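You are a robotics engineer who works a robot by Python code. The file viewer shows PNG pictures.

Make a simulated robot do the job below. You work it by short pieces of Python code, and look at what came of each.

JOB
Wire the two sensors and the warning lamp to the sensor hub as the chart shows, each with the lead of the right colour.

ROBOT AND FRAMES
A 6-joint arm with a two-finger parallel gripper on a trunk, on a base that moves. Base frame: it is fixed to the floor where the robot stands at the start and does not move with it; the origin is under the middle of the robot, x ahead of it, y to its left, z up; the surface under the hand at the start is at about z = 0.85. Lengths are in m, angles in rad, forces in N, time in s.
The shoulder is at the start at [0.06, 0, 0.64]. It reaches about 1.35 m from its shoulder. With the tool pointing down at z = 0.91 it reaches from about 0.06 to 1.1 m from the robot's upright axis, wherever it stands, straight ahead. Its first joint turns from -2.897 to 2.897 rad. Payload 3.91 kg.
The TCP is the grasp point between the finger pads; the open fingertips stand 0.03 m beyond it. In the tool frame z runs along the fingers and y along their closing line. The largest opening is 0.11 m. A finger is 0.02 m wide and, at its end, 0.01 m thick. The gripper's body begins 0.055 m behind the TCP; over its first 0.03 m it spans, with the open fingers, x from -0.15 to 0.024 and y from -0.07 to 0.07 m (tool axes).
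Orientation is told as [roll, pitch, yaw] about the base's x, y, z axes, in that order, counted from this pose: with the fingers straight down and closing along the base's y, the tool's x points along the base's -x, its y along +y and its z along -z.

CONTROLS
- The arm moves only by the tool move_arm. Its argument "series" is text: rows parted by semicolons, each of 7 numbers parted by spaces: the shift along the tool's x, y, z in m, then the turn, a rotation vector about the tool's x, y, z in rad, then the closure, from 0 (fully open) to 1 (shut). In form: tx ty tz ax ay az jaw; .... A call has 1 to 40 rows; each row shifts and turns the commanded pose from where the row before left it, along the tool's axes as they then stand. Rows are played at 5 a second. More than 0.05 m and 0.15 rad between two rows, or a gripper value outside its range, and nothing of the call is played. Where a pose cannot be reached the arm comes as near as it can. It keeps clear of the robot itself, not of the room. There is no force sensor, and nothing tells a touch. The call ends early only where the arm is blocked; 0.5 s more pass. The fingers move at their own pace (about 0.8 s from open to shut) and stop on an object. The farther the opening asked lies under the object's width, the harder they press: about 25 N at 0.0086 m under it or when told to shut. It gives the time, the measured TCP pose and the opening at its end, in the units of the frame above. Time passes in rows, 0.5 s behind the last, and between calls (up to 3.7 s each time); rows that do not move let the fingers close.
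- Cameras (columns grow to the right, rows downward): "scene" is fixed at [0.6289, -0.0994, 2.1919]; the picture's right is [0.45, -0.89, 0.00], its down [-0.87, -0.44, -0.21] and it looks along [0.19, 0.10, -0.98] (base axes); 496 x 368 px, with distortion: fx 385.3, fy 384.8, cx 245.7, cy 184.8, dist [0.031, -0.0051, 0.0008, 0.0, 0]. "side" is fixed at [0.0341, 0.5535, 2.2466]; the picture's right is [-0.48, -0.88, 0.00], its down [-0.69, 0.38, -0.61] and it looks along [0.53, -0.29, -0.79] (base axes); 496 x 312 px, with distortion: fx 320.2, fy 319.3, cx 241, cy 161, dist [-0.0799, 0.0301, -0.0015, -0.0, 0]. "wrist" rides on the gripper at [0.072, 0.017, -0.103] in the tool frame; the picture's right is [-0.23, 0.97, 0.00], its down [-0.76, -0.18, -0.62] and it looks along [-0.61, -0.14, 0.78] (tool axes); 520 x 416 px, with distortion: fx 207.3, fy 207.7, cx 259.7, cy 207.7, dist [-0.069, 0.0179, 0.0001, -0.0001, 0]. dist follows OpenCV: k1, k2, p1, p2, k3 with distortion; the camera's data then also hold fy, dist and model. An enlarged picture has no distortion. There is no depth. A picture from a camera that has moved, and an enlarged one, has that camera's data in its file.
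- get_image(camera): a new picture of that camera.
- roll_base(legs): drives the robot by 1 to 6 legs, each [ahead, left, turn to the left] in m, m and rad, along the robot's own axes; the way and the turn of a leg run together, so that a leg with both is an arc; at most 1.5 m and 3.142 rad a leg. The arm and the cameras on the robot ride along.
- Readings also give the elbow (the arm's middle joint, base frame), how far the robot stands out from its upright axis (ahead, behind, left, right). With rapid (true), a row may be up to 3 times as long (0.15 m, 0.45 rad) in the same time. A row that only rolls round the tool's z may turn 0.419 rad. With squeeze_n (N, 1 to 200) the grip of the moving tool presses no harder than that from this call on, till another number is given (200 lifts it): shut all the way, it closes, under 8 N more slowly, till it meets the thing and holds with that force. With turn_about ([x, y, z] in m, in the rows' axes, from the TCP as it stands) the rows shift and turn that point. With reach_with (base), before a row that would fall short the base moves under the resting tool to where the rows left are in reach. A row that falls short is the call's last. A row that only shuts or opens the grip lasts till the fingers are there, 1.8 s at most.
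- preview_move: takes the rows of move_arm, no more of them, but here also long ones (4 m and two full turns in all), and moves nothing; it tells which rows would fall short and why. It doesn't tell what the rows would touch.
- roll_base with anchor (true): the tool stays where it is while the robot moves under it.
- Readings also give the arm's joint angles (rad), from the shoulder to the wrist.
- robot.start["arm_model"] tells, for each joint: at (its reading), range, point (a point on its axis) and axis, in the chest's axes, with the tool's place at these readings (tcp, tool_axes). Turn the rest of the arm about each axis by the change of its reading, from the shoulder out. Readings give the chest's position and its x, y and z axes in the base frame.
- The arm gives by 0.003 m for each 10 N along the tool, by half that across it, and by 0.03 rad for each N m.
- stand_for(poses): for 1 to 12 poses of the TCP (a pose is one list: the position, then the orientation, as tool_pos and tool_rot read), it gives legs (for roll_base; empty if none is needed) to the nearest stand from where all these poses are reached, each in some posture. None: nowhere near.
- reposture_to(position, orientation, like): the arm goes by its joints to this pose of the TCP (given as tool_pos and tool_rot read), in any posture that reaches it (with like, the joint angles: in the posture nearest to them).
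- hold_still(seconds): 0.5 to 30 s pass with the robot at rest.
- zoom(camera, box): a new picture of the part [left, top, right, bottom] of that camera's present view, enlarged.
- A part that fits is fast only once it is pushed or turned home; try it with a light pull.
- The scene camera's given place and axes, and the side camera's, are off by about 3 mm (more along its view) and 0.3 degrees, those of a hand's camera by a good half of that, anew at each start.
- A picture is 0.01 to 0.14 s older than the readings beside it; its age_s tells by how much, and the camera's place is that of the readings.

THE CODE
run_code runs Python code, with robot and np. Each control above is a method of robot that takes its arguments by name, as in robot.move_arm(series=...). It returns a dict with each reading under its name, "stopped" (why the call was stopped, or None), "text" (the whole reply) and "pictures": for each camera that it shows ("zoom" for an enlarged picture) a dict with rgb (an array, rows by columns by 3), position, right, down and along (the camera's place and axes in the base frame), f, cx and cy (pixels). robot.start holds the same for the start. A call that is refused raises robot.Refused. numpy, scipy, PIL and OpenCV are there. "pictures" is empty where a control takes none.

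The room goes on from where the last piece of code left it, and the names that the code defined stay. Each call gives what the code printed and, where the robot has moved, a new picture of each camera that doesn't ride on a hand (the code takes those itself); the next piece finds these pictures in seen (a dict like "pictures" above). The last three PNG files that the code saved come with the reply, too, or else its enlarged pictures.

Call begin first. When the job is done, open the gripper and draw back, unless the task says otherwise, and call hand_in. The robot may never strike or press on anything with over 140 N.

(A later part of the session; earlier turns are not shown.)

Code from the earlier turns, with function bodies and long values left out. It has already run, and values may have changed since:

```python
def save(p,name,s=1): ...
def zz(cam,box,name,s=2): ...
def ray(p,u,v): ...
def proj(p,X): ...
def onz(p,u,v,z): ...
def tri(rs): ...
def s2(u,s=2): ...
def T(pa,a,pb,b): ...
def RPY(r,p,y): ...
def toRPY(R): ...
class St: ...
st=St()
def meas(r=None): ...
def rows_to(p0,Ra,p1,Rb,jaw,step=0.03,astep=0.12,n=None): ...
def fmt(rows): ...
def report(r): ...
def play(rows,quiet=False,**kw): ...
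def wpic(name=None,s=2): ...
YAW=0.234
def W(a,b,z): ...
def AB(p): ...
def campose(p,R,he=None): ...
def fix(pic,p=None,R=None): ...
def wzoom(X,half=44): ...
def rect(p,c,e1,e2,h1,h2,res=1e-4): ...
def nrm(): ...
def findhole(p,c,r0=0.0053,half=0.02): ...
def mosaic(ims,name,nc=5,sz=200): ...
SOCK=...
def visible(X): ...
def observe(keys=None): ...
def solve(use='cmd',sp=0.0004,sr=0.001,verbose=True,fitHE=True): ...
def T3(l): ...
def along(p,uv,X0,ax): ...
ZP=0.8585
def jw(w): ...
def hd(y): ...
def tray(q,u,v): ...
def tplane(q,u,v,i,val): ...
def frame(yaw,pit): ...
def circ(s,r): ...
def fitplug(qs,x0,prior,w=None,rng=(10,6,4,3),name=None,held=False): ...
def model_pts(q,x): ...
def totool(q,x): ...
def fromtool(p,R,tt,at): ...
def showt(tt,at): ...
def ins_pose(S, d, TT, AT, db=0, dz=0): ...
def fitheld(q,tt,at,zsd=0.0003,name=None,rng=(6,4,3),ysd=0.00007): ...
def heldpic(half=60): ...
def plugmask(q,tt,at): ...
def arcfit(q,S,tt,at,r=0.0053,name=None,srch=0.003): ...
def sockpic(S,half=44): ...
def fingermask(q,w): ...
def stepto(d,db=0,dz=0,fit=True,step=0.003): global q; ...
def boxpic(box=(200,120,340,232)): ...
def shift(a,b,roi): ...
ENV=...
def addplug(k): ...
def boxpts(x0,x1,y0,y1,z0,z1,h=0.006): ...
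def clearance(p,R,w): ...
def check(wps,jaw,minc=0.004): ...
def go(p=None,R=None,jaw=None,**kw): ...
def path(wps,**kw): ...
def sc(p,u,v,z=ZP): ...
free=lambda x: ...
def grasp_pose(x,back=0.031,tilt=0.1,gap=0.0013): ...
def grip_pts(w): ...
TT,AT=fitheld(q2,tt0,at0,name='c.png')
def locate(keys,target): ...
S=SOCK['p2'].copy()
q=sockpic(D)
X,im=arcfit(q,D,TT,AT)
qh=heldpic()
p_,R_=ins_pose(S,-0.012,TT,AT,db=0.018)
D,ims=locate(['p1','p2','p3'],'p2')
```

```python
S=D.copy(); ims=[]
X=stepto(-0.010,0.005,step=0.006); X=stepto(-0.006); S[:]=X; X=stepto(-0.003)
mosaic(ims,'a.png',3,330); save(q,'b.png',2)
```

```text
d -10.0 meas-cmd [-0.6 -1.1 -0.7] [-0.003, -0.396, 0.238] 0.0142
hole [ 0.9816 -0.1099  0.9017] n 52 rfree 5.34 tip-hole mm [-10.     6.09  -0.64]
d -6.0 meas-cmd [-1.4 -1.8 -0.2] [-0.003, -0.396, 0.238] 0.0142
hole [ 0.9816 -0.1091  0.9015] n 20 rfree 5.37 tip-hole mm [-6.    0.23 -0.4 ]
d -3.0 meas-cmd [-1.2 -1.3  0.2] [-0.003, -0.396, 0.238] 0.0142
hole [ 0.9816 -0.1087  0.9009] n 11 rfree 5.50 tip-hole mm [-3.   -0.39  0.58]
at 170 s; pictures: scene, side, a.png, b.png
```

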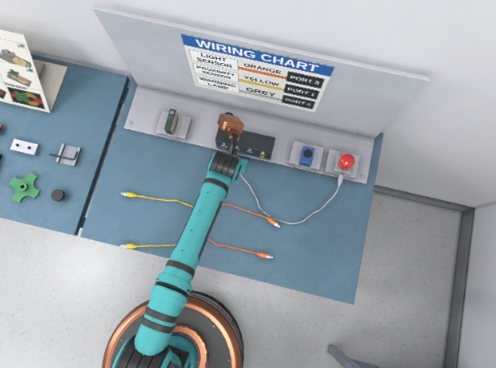

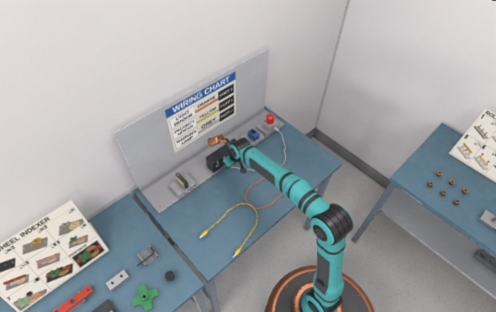

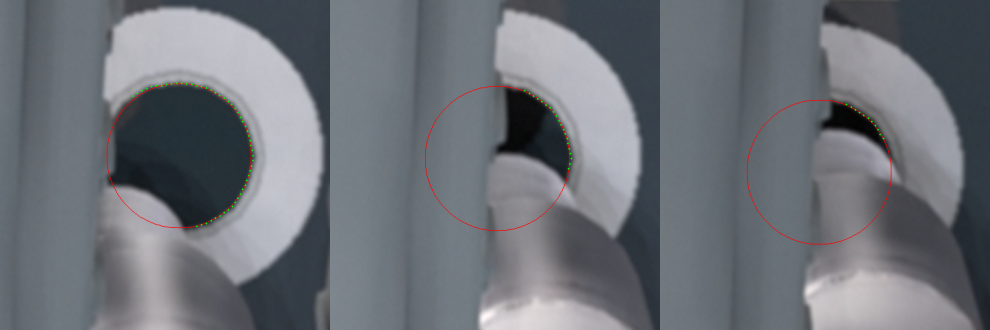

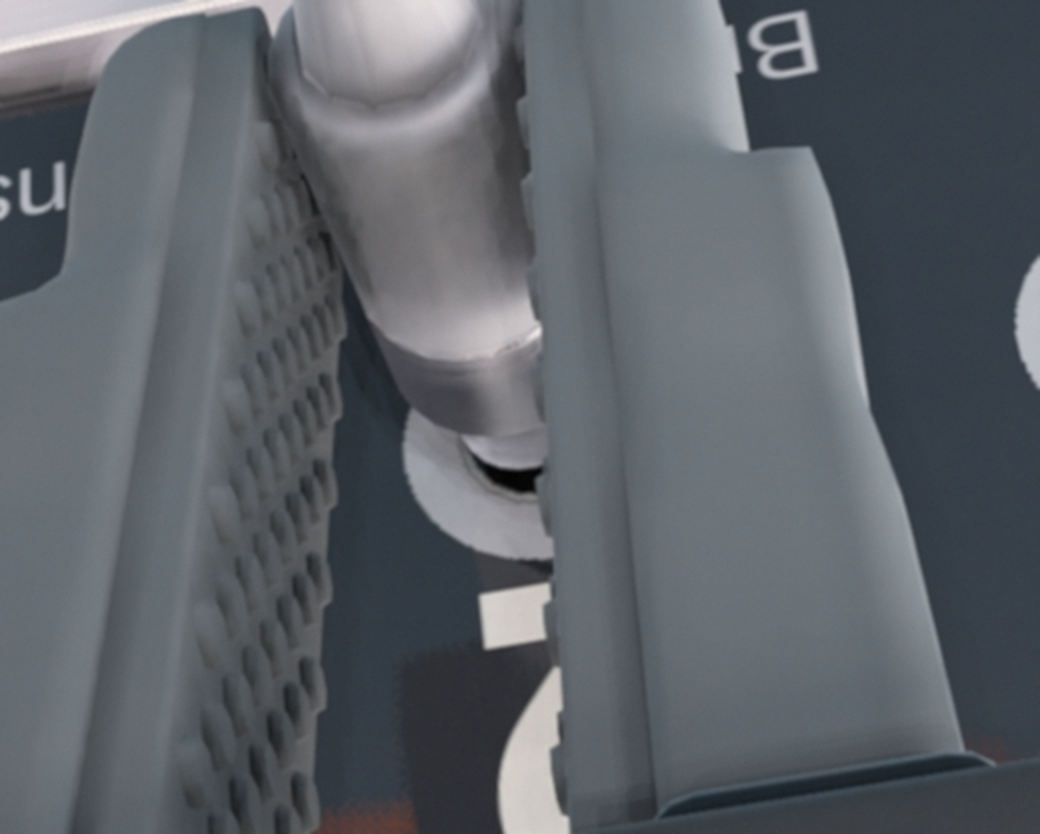

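```python
S=W(0.9816,-0.1089,0.9012)
def push(ds,roi=None,lim=-0.0075,ref=None):
    raw=[];prev=None
    for d in ds:
        stepto(d,fit=False); raw.append(q['rgb'])
        b=boxpic()
        if roi and prev is not None: print('     shift',[float(v) for v in shift(prev,b,roi)])
        prev=b
        if AB(meas()[0]-st.p)[0]<lim: print('limit'); break
    return raw,b
raw,b=push([0,0.002,0.004,0.006],lim=-0.005)
mosaic(raw,'a.png',2,520); save(b,'b.png',2)
```

```text
d 0.0 meas-cmd [-1.1 -2.   0.3] [-0.003, -0.396, 0.238] 0.0142
d 2.0 meas-cmd [-2.  -2.5 -0.7] [-0.003, -0.395, 0.238] 0.0142
d 4.0 meas-cmd [-2.8 -2.4 -1.1] [-0.003, -0.392, 0.238] 0.0142
d 6.0 meas-cmd [-1.8 -1.4 -0.6] [-0.001, -0.395, 0.231] 0.0142
at 174 s; pictures: scene, side, a.png, b.png
```

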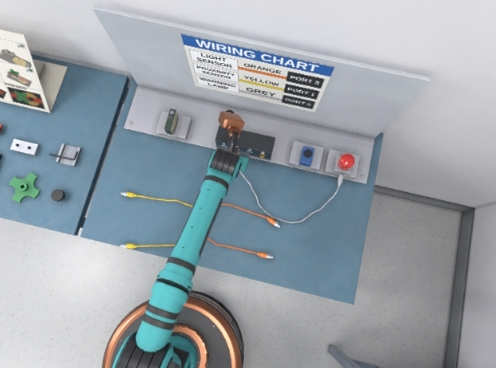

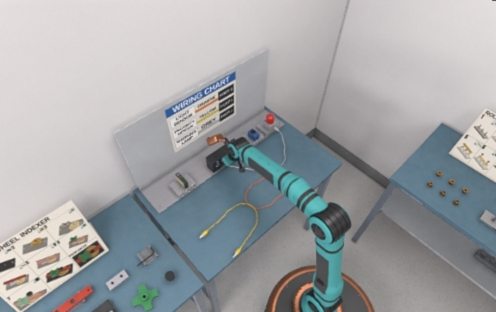

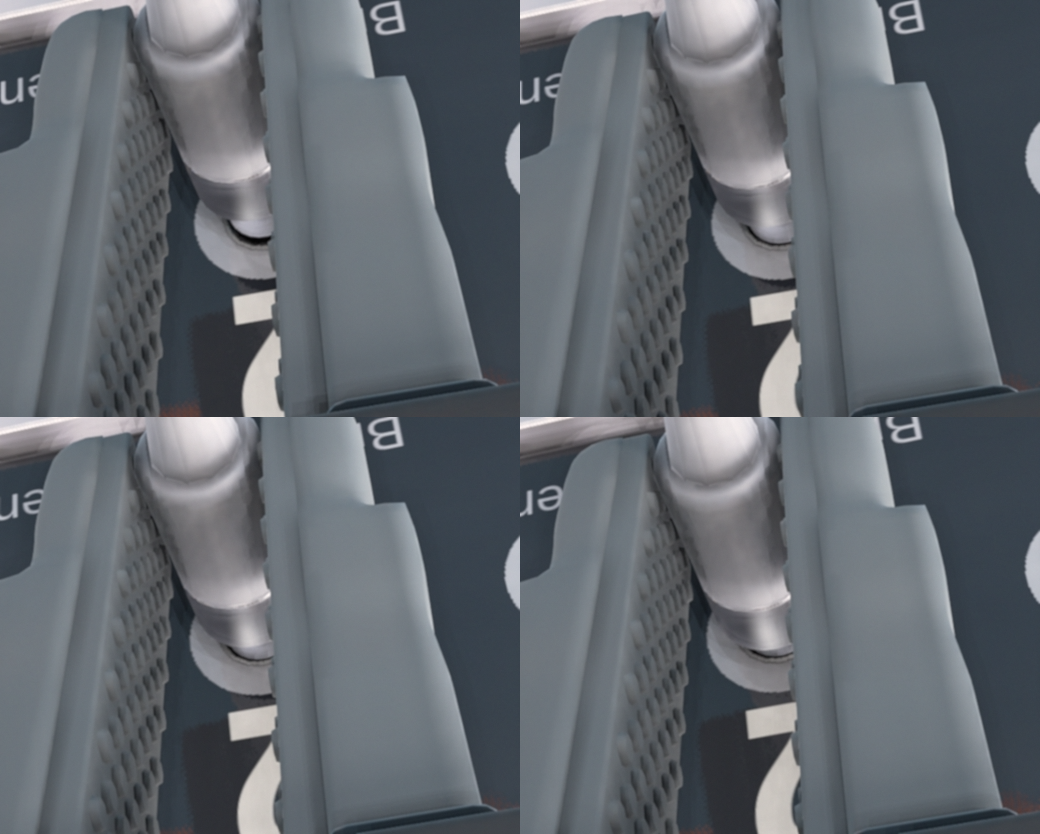

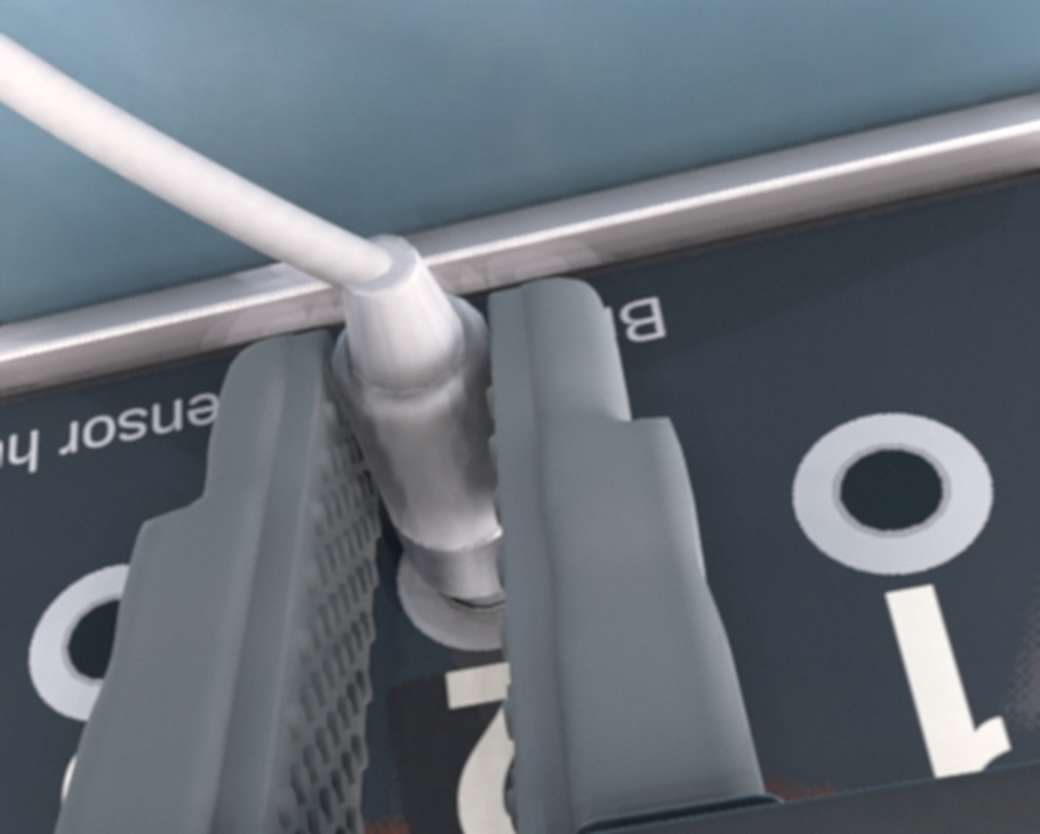

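```python
def depth(k):
    q=wzoom(SOCK[k]); X,r,res,sc_,im=findhole(q,SOCK[k]); o=q['position']; d=X-o; tipw=st.p+st.R@TT
    Y=o+d*(tipw[2]-o[2])/d[2]; return round(AB(tipw-Y)[0]*1e3,2),round(res*1e3,2)
print(depth('p1'))
raw=[]
for d in(0.008,0.010,0.012,0.0135,0.015,0.016):
    stepto(d,fit=False); raw.append(q['rgb']); print('     depth',depth('p1'))
    if AB(meas()[0]-st.p)[0]<-0.0075: break
mosaic(raw,'a.png',3,345)
```

```text
(np.float64(4.46), 0.06)
d 8.0 meas-cmd [-2.4 -1.2  0.1] [0.001, -0.396, 0.232] 0.0142
     depth (np.float64(5.19), 0.06)
d 10.0 meas-cmd [-3.7 -2.3 -0.2] [0.004, -0.39, 0.232] 0.0142
     depth (np.float64(6.5), 0.06)
d 12.0 meas-cmd [-4.3 -1.7  0.4] [0.003, -0.39, 0.23] 0.0142
     depth (np.float64(8.48), 0.06)
d 13.5 meas-cmd [-5.3 -2.6 -1. ] [0.003, -0.39, 0.23] 0.0142
     depth (np.float64(9.88), 0.06)
d 15.0 meas-cmd [-4.4 -2.3 -0.4] [0.003, -0.389, 0.23] 0.0142
     depth (np.float64(11.07), 0.06)
d 16.0 meas-cmd [-5.3 -2.3 -0.3] [0.004, -0.387, 0.23] 0.0142
     depth (np.float64(11.09), 0.06)
at 181 s; pictures: scene, side, a.png
```

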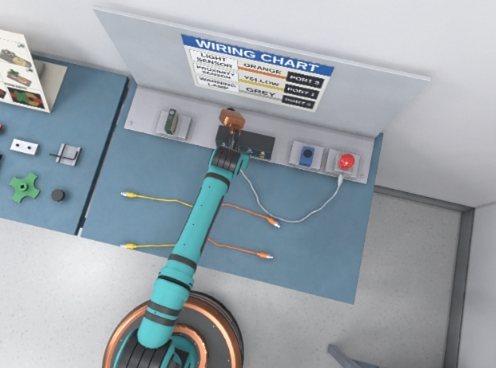

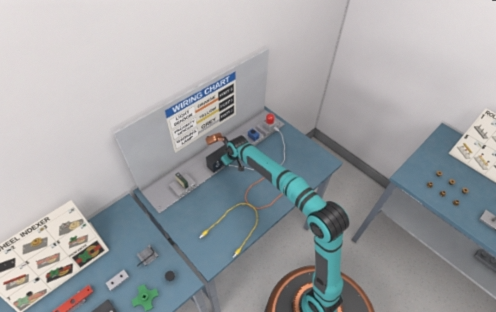

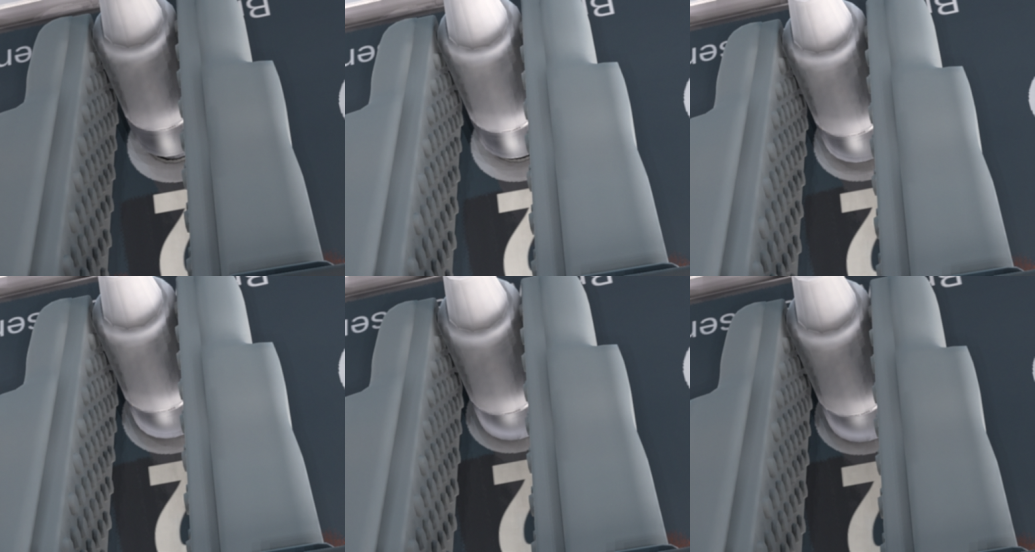

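```python
for d in(0.017,0.012,0.0105,0.009):
    stepto(d,fit=False); print('     depth',depth('p1'))
stepto(0.014,fit=False); print('     depth',depth('p1'))
stepto(0.0115,fit=False); print('     depth',depth('p1'))
go(jaw=jw(0.03),n=3); go(st.p+W(-0.01,0,0.05),step=0.01); addplug('p2'); st.last=robot.hold_still(seconds=0.5)
q=wzoom(W(0.96,-0.11,0.9012),55); save(q,'a.png',2)
pz=zz('scene',[200,130,380,264],'b.png')
```

```text
d 17.0 meas-cmd [-6.3 -2.4 -0.2] [0.004, -0.385, 0.229] 0.0142
     depth (np.float64(11.11), 0.06)
d 12.0 meas-cmd [-1.5 -2.3 -0.8] [0.004, -0.398, 0.231] 0.0142
     depth (np.float64(11.01), 0.05)
d 10.5 meas-cmd [-0.1 -2.3 -0.9] [0.004, -0.4, 0.231] 0.0142
     depth (np.float64(11.02), 0.05)
d 9.0 meas-cmd [ 1.7 -1.6 -0.4] [0.003, -0.404, 0.232] 0.0142
     depth (np.float64(10.64), 0.05)
d 14.0 meas-cmd [-3.4 -0.9 -0.2] [0.003, -0.391, 0.233] 0.0142
     depth (np.float64(10.74), 0.06)
d 11.5 meas-cmd [-1.  -0.9 -0.5] [0.003, -0.397, 0.231] 0.0142
     depth (np.float64(10.7), 0.06)
t 187.6 pos [0.9468 0.1134 0.925 ] rot [0.005, -0.396, 0.231] w 0.0302 err mm [-0.8 -1.3 -0.5] aerr [0.0038 0.0041 0.0009] stopped None
t 189.3 pos [0.9378 0.1094 0.9755] rot [0.004, -0.398, 0.229] w 0.0302 err mm [-0.1 -3.  -0. ] aerr [ 0.0033  0.002  -0.0014] stopped None
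at 190 s; pictures: scene, side, a.png, b.png
```

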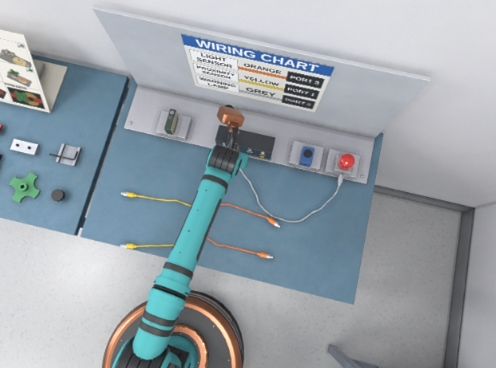

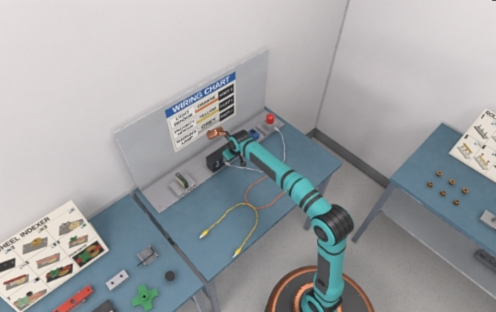

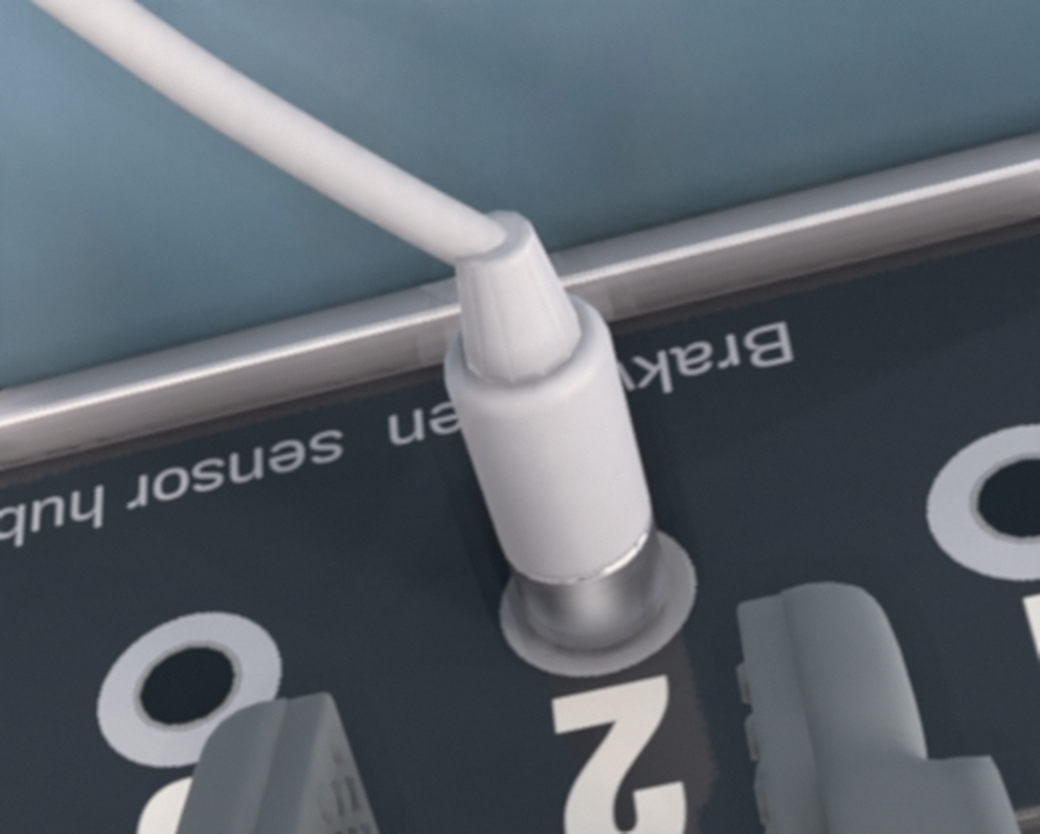

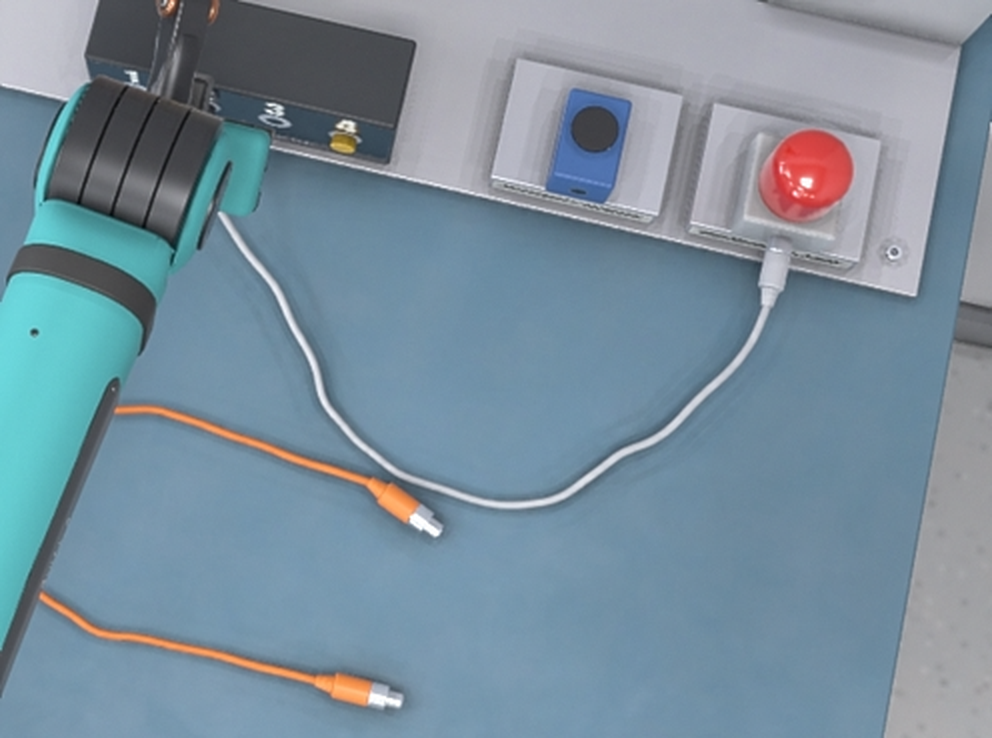

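```python
pl=ENV.pop('plug_p2')
p_,R_=ins_pose(S,0.011,TT,AT); go(p_,R_,step=0.008); go(jaw=jw(0.019)); go(jaw=1.0); st.last=robot.hold_still(seconds=0.5); report(st.last)
qh=heldpic(); fitheld(qh,TT,AT); print('     depth',depth('p1'))
for d in(0.014,0.016,0.017,0.0115):
    stepto(d,fit=False); print('     depth',depth('p1'))
qh=heldpic(); fitheld(qh,TT,AT)
go(jaw=jw(0.03),n=3); go(st.p+W(-0.01,0,0.05),step=0.01); addplug('p2'); st.last=robot.hold_still(seconds=0.5)
q=wzoom(W(0.96,-0.11,0.9012),55); save(q,'a.png',2)
```

```text
t 191.6 pos [0.9451 0.1114 0.9242] rot [0.003, -0.396, 0.231] w 0.0302 err mm [-2.  -3.2 -1.3] aerr [0.002  0.0037 0.0002] stopped None
t 192.2 pos [0.9456 0.111  0.9237] rot [0.003, -0.396, 0.231] w 0.0191 err mm [-1.5 -3.6 -1.8] aerr [0.002  0.0037 0.0002] stopped None
t 193.2 pos [0.9455 0.1111 0.9239] rot [0.004, -0.394, 0.231] w 0.0143 err mm [-1.6 -3.5 -1.6] aerr [0.0024 0.0059 0.0005] stopped None
t 193.7 pos [0.9455 0.1111 0.9239] rot [0.004, -0.394, 0.231] w 0.0143 err mm [-1.6 -3.5 -1.6] aerr [0.0024 0.0059 0.0005] stopped None
held tip [-32.5   -0.68  40.  ] mm axis [-0.9217  0.0037  0.3878] graspz 26.32 0.53 58
     depth (np.float64(9.21), 0.06)
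d 14.0 meas-cmd [-3.6 -1.3 -0.6] [0.004, -0.383, 0.232] 0.0143
     depth (np.float64(9.65), 0.07)
d 16.0 meas-cmd [-5.4 -1.3 -0.4] [0.002, -0.377, 0.233] 0.0143
     depth (np.float64(9.71), 0.07)
d 17.0 meas-cmd [-6.3 -1.3 -0.3] [0.004, -0.375, 0.233] 0.0143
     depth (np.float64(9.74), 0.07)
d 11.5 meas-cmd [-1.1 -1.3 -0.7] [0.004, -0.387, 0.233] 0.0143
     depth (np.float64(9.71), 0.06)
held tip [-32.68  -0.68  39.6 ] mm axis [-0.9266  0.0016  0.3761] graspz 26.33 0.76 64
t 198.4 pos [0.9477 0.1133 0.9247] rot [0.005, -0.394, 0.23] w 0.0304 err mm [ 0.1 -1.4 -0.8] aerr [ 0.0033  0.0061 -0.0001] stopped None
t 200.1 pos [0.937  0.1102 0.9764] rot [0.005, -0.394, 0.23] w 0.0304 err mm [-0.9 -2.2  0.9] aerr [ 0.0033  0.0061 -0.0001] stopped None
at 201 s; pictures: scene, side, a.png
```

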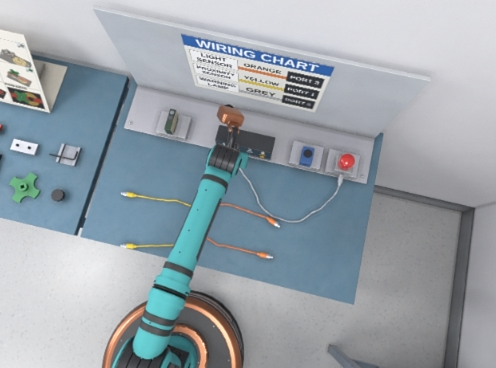

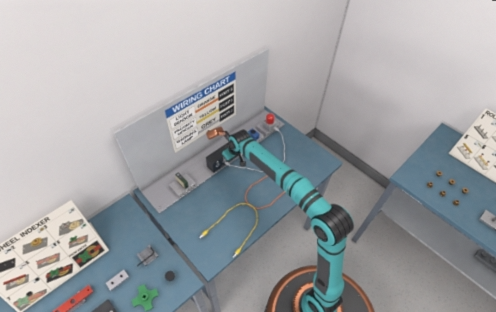

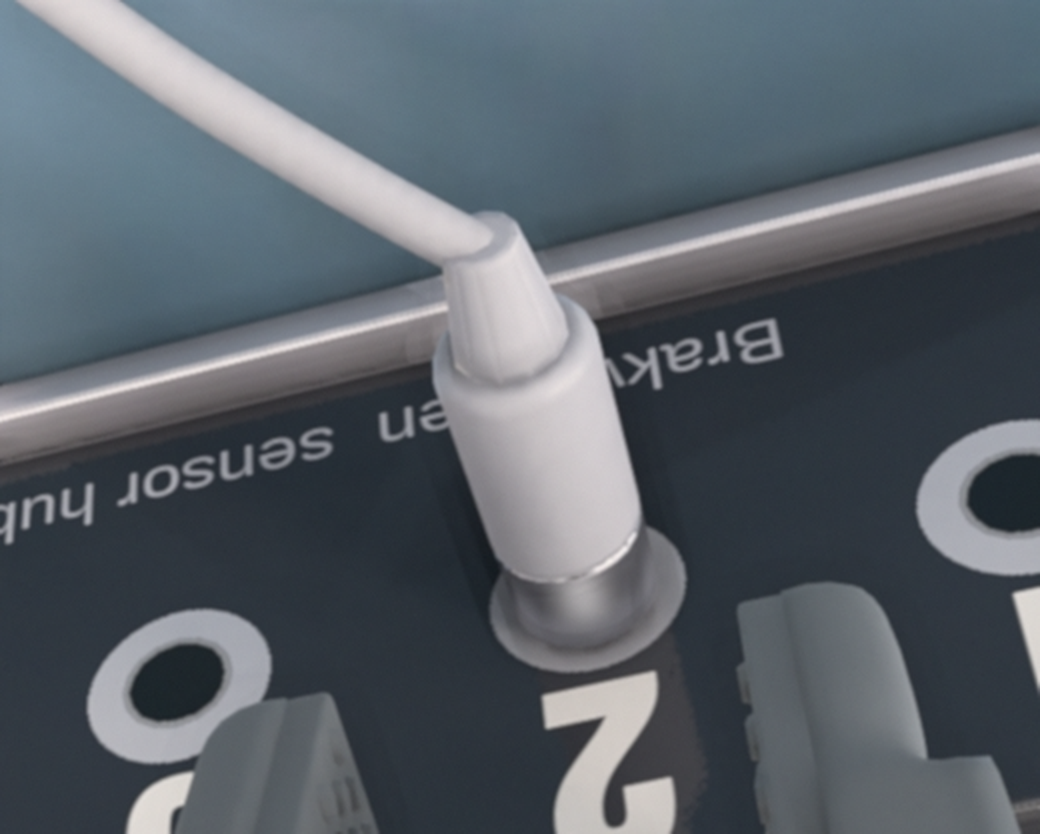

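```python
pz=zz('scene',[200,130,380,264],'b.png')
t1,b1=sc(pz,440,532),sc(pz,371,482); yw=np.arctan2(*(t1-b1)[1::-1]); print(AB(t1),AB(b1),yw-YAW)
def hover(t1,yw,h=0.05,w=0.05,tilt=0.15):
    gp,gR=grasp_pose(np.array([*t1[:2],ZP,yw,0]),0.031,tilt)
    go(gp+[0,0,h],gR,jaw=jw(w)); st.last=robot.hold_still(seconds=0.5)
    return wzoom(t1-0.03*hd(yw),60)
go(W(0.86,-0.17,0.98),RPY(0,-0.2,YAW-0.4))
q=hover(t1,yw); save(q,'a.png',2)
```

```text
[ 0.7566 -0.3173  0.8585] [ 0.7772 -0.2681  0.8585] -1.9678189715466976
t 201.9 pos [0.875  0.0322 0.9796] rot [0.006, -0.197, -0.165] w 0.0304 err mm [-1.  -1.8 -0.4] aerr [0.0063 0.002  0.0022] stopped None
t 205.7 pos [ 0.8145 -0.1016  0.9322] rot [-0.003, -0.15, -1.732] w 0.0504 err mm [-0.7 -2.6 -0.8] aerr [0.0005 0.0029 0.0014] stopped None
at 206 s; pictures: scene, side, b.png, a.png
```

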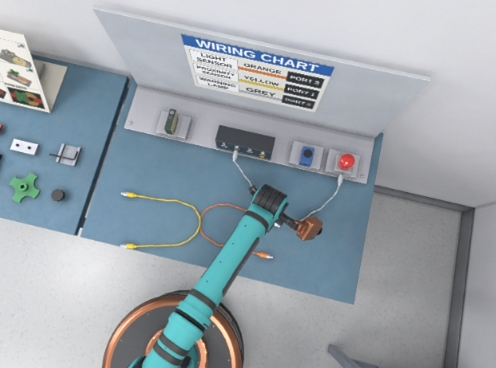

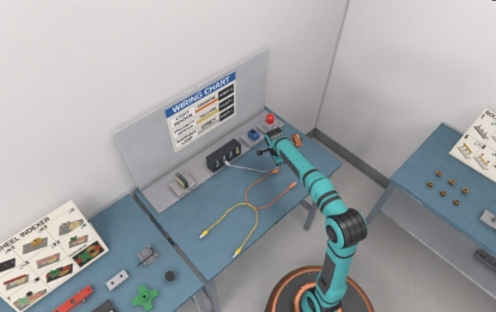

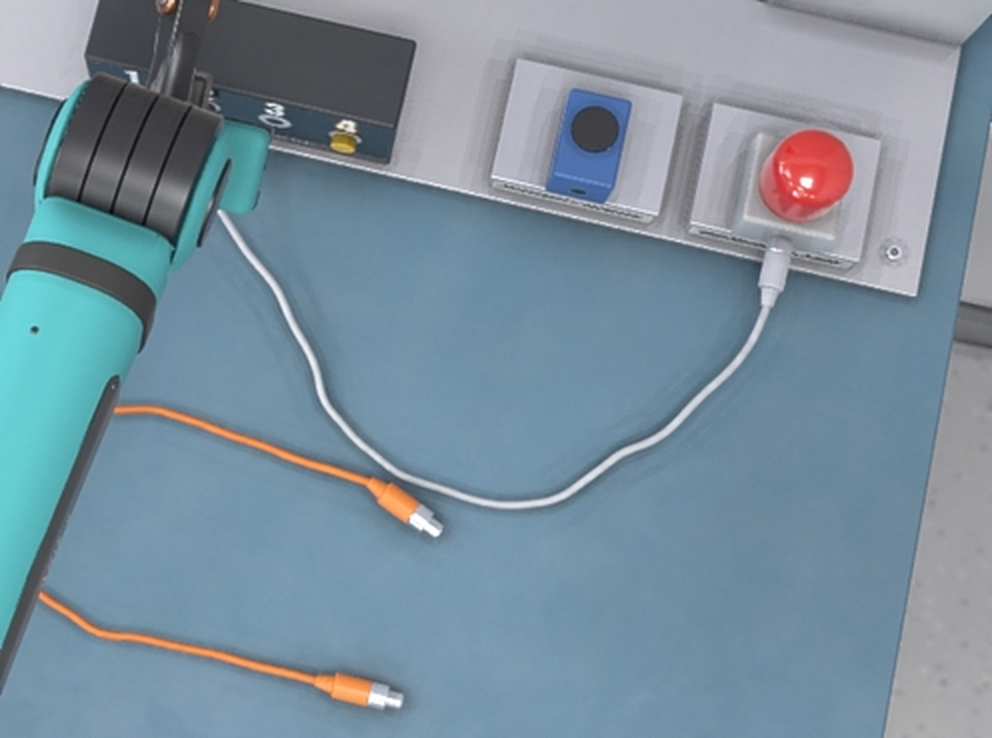

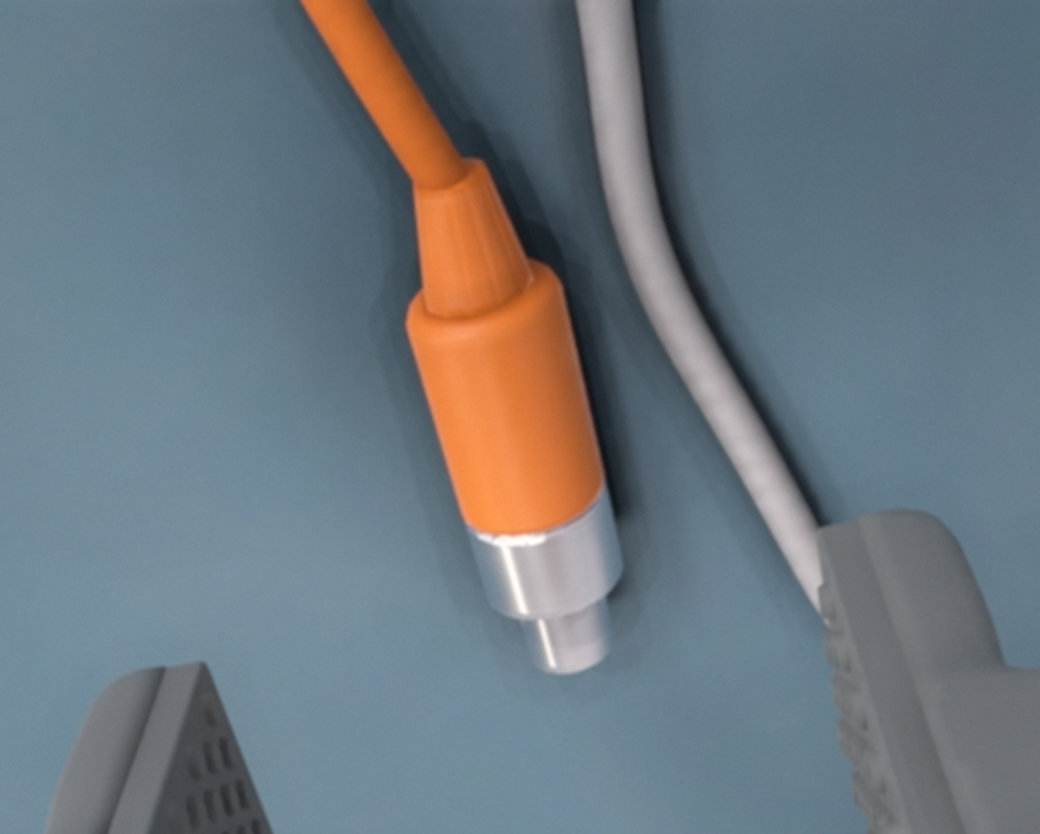

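```python
free=lambda x:np.array([(x[2]-np.sin(x[4])*0.03-ZP-0.0003)/0.001,(x[4]+0.02)/0.05])
def fit_from(q,tuv,buv,w,name=None):
    t=onz(q,s2(tuv[0]),s2(tuv[1]),ZP-0.001); b=onz(q,s2(buv[0]),s2(buv[1]),ZP+0.001); y=np.arctan2(*(t-b)[1::-1])
    x,e,n=fitplug([q],[*t,y,-0.03],free,w=w,name=name); print('plug',AB(x[:3]),x[3]-YAW,x[4],round(e,2),n); return x
xx=fit_from(q,(570,645),(449,175),0.05)
TL=0.15
gp,gR=grasp_pose(xx,0.031,TL); fw=hd(xx[3])
go(gp+0.033*fw+[0,0,0.025],gR,jaw=jw(0.023)); go(gp+0.033*fw+[0,0,0.0003],step=0.006); st.last=robot.hold_still(seconds=0.5)
q=wzoom(xx[:3]-0.02*fw,60); x2,e,n=fitplug([q],xx,free,w=0.023,name='a.png'); print(showt(*totool(q,x2)))
go(gp+[0,0,0.0003],step=0.004); st.last=robot.hold_still(seconds=0.5); report(st.last)
q0=heldpic(); x0_,e,n=fitplug([q0],xx,free,w=0.023,name='b.png'); tt0,at0=totool(q0,x0_); print(showt(tt0,at0),x0_[4],e,n)
```

```text
plug [ 0.7563 -0.3155  0.8585] -1.9714930369704073 -0.016594613177336077 0.48 167
t 207.1 pos [ 0.8093 -0.133   0.9066] rot [-0.003, -0.148, -1.732] w 0.0232 err mm [ 0.2 -3.1 -1.4] aerr [0.0025 0.0026 0.005 ] stopped None
t 208.6 pos [ 0.8087 -0.1323  0.8821] rot [-0.004, -0.15, -1.732] w 0.0232 err mm [-0.4 -2.4 -1.2] aerr [0.0006 0.0039 0.0049] stopped None
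tip [ 2.91  0.22 23.65] mm axis [-0.988  -0.0062  0.1544] graspz 24.11
t 211.4 pos [ 0.8134 -0.0998  0.8821] rot [-0.003, -0.15, -1.732] w 0.0232 err mm [-1.2 -2.4 -1.2] aerr [0.0005 0.0029 0.005 ] stopped None
t 211.9 pos [ 0.8133 -0.0998  0.8821] rot [-0.003, -0.15, -1.732] w 0.0232 err mm [-1.3 -2.4 -1.2] aerr [0.0005 0.0029 0.005 ] stopped None
tip [-29.95   0.74  29.57] mm axis [-0.9877 -0.0054  0.1564] graspz 24.83 -0.007020180045574068 0.4939771318569646 172
at 212 s; pictures: scene, side, a.png, b.png
```

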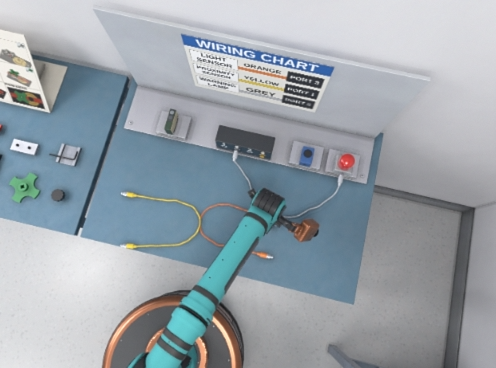

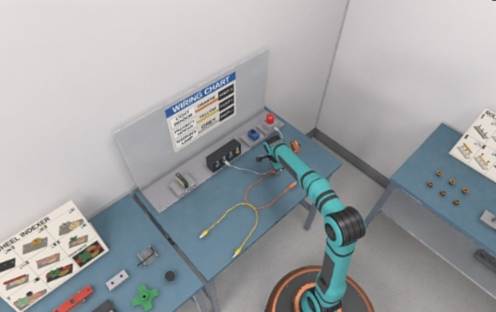

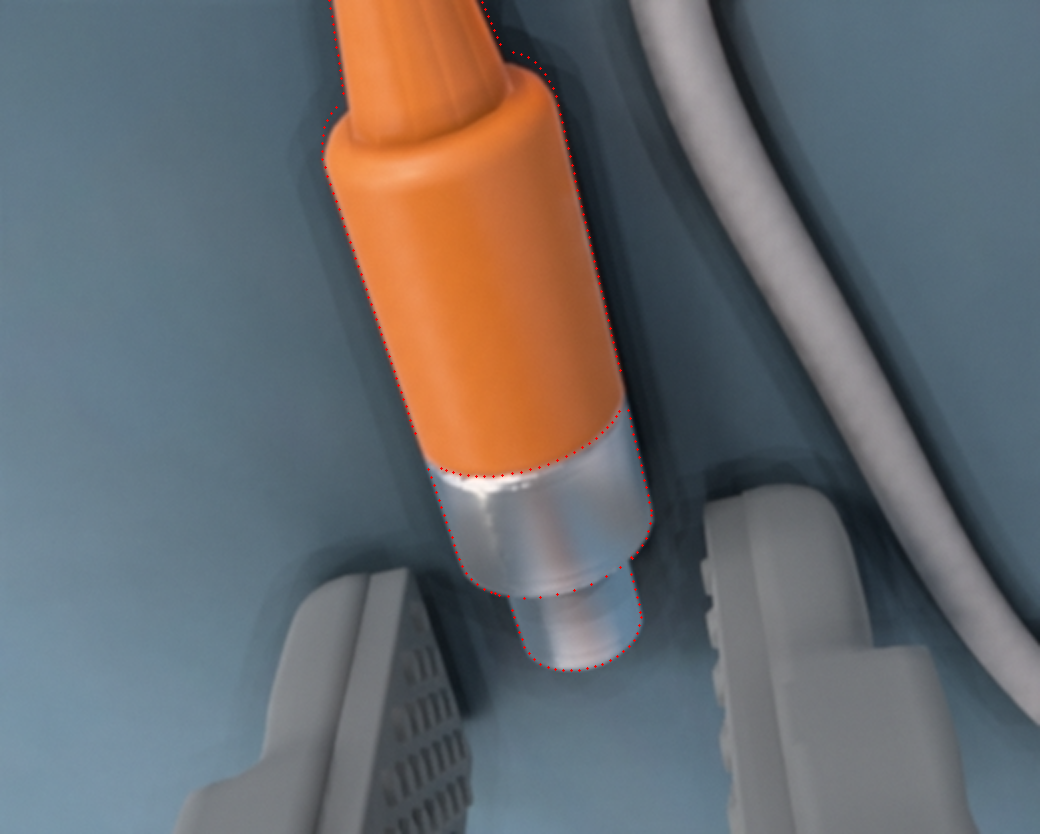

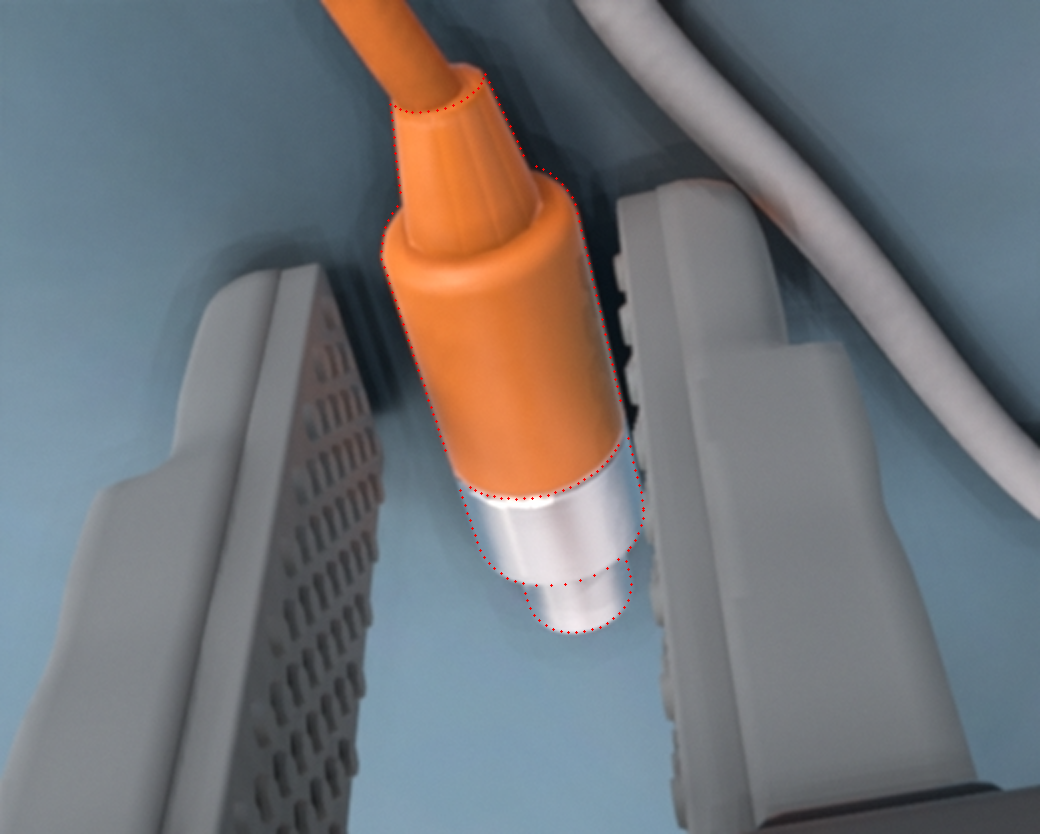

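```python
go(st.p+gR@np.array([0,0.0012,0])-[0,0,0.0003],jaw=jw(0.019)); go(jaw=1.0); st.last=robot.hold_still(seconds=0.5); report(st.last)
q1=heldpic(); TT,AT=fitheld(q1,tt0,at0,name='a.png')
go(st.p+W(-0.01,0.01,0.05),step=0.01)
path([(W(0.79,-0.20,0.98),RPY(0,-0.15,YAW-1.5)),(W(0.82,-0.08,1.0),RPY(0,-0.15,YAW-0.9))],step=0.015,astep=0.08)
pz=zz('side',[180,130,320,240],'b.png')
path([(W(0.86,0.04,0.98),RPY(0,-0.15,YAW-0.3)),(W(0.885,0.137,0.94),RPY(0,-0.15,YAW))],step=0.015,astep=0.08)
st.last=robot.hold_still(seconds=0.5)
q2=heldpic(); t_,a_=fitheld(q2,TT,AT,name='c.png')
```

```text
t 212.5 pos [ 0.8152 -0.1     0.8824] rot [-0.007, -0.149, -1.741] w 0.0192 err mm [-0.5 -2.4 -0.6] aerr [ 0.0021  0.0067 -0.0045] stopped None
t 213.1 pos [ 0.8137 -0.0996  0.882 ] rot [-0.007, -0.149, -1.741] w 0.0144 err mm [-2. -2. -1.] aerr [ 0.0021  0.0067 -0.0045] stopped None
t 213.6 pos [ 0.8136 -0.0996  0.882 ] rot [-0.007, -0.149, -1.741] w 0.0144 err mm [-2.1 -2.  -1. ] aerr [ 0.0021  0.0067 -0.0045] stopped None
held tip [-30.47  -0.68  29.14] mm axis [-0.9896  0.0017  0.1437] graspz 24.72 0.56 90
t 215.3 pos [ 0.8014 -0.0934  0.9328] rot [-0.007, -0.149, -1.741] w 0.0144 err mm [-2.3 -3.2 -0.2] aerr [ 0.0021  0.0067 -0.0045] stopped None
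t 219.9 pos [0.8147 0.1099 0.9989] rot [-0.004, -0.147, -0.662] w 0.0144 err mm [-1.5 -2.4 -1.1] aerr [-0.0013  0.0048  0.0034] stopped None
t 223.6 pos [0.8276 0.3359 0.9399] rot [0.002, -0.148, 0.228] w 0.0144 err mm [-1.5 -2.6 -0.1] aerr [ 0.0015  0.0024 -0.0057] stopped None
held tip [-30.7   -0.64  29.42] mm axis [-0.9893 -0.0017  0.1456] graspz 24.90 0.93 90
at 225 s; pictures: scene, side, a.png, b.png, c.png
```

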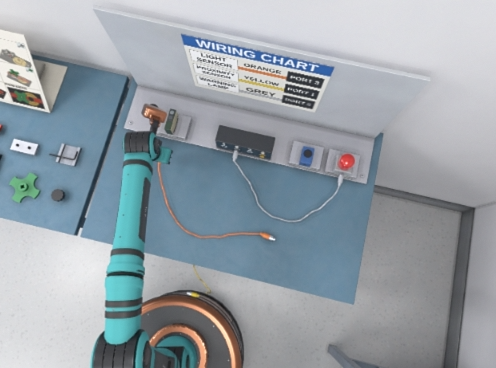

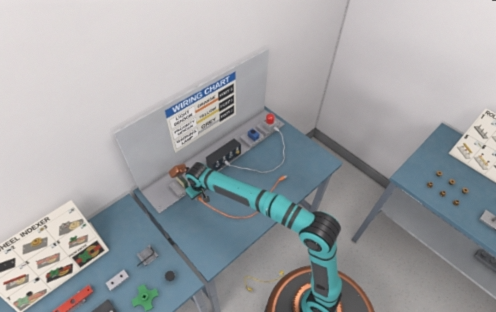

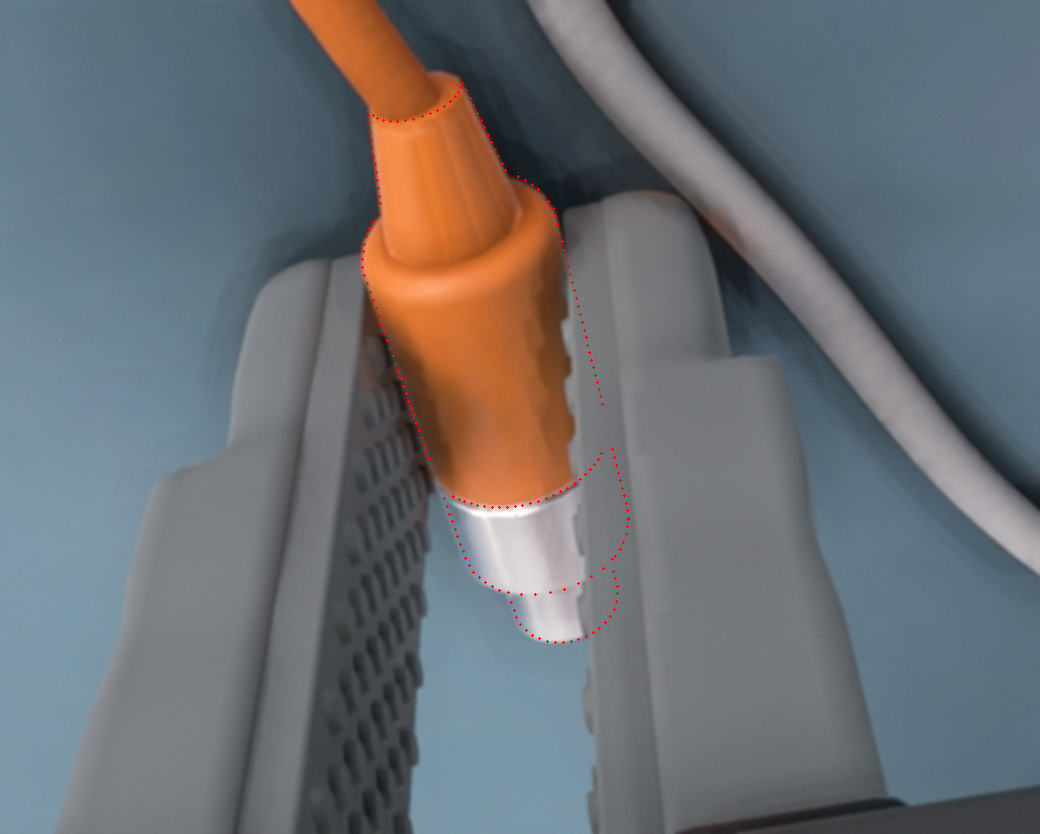

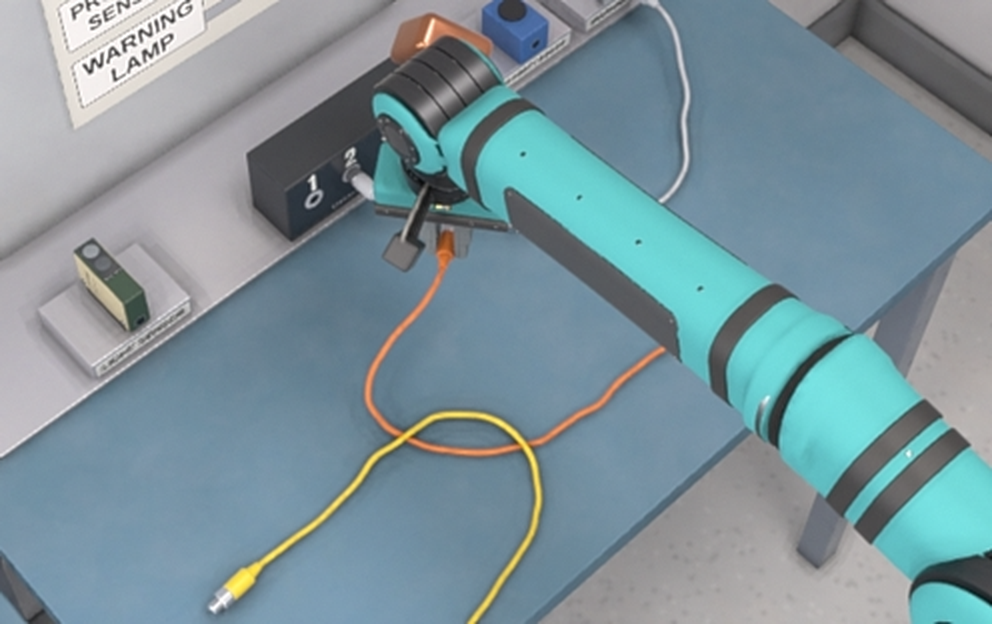

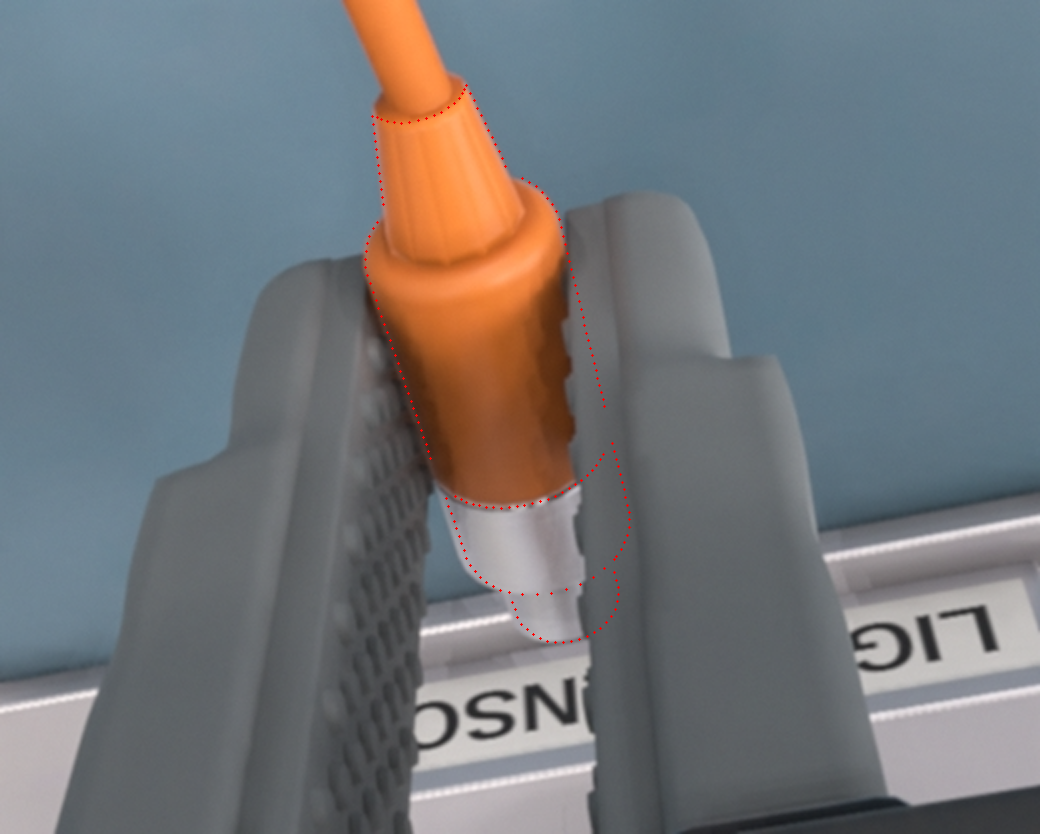

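```python
pz=zz('scene',[150,235,250,315],'a.png'); pz2=zz('side',[215,245,315,308],'b.png')
print(st.last['text'])
```

```text
clock: 224.2
tool_pos: [0.8276, 0.3354, 0.9397]
tool_rot: [0.002, -0.145, 0.238]
grip_width: 0.0144
joint angles: [-0.489, 0.18, 0.0, 1.602, -0.038, 1.213, 0.262]
elbow: [0.3163, 0.0749, 1.2148]
robot x, y, heading: [0.1186, -0.0011, -0.001]
stands out: [0.845, 0.305, 0.43, 0.305]
chest position: [0.1817, 0.0024, 0.6403]
chest axes: [[1.0, 0.0, -0.0036], [0.0, 1.0, -0.0014], [0.0036, 0.0014, 1.0]]
at 229 s; pictures: a.png, b.png
```

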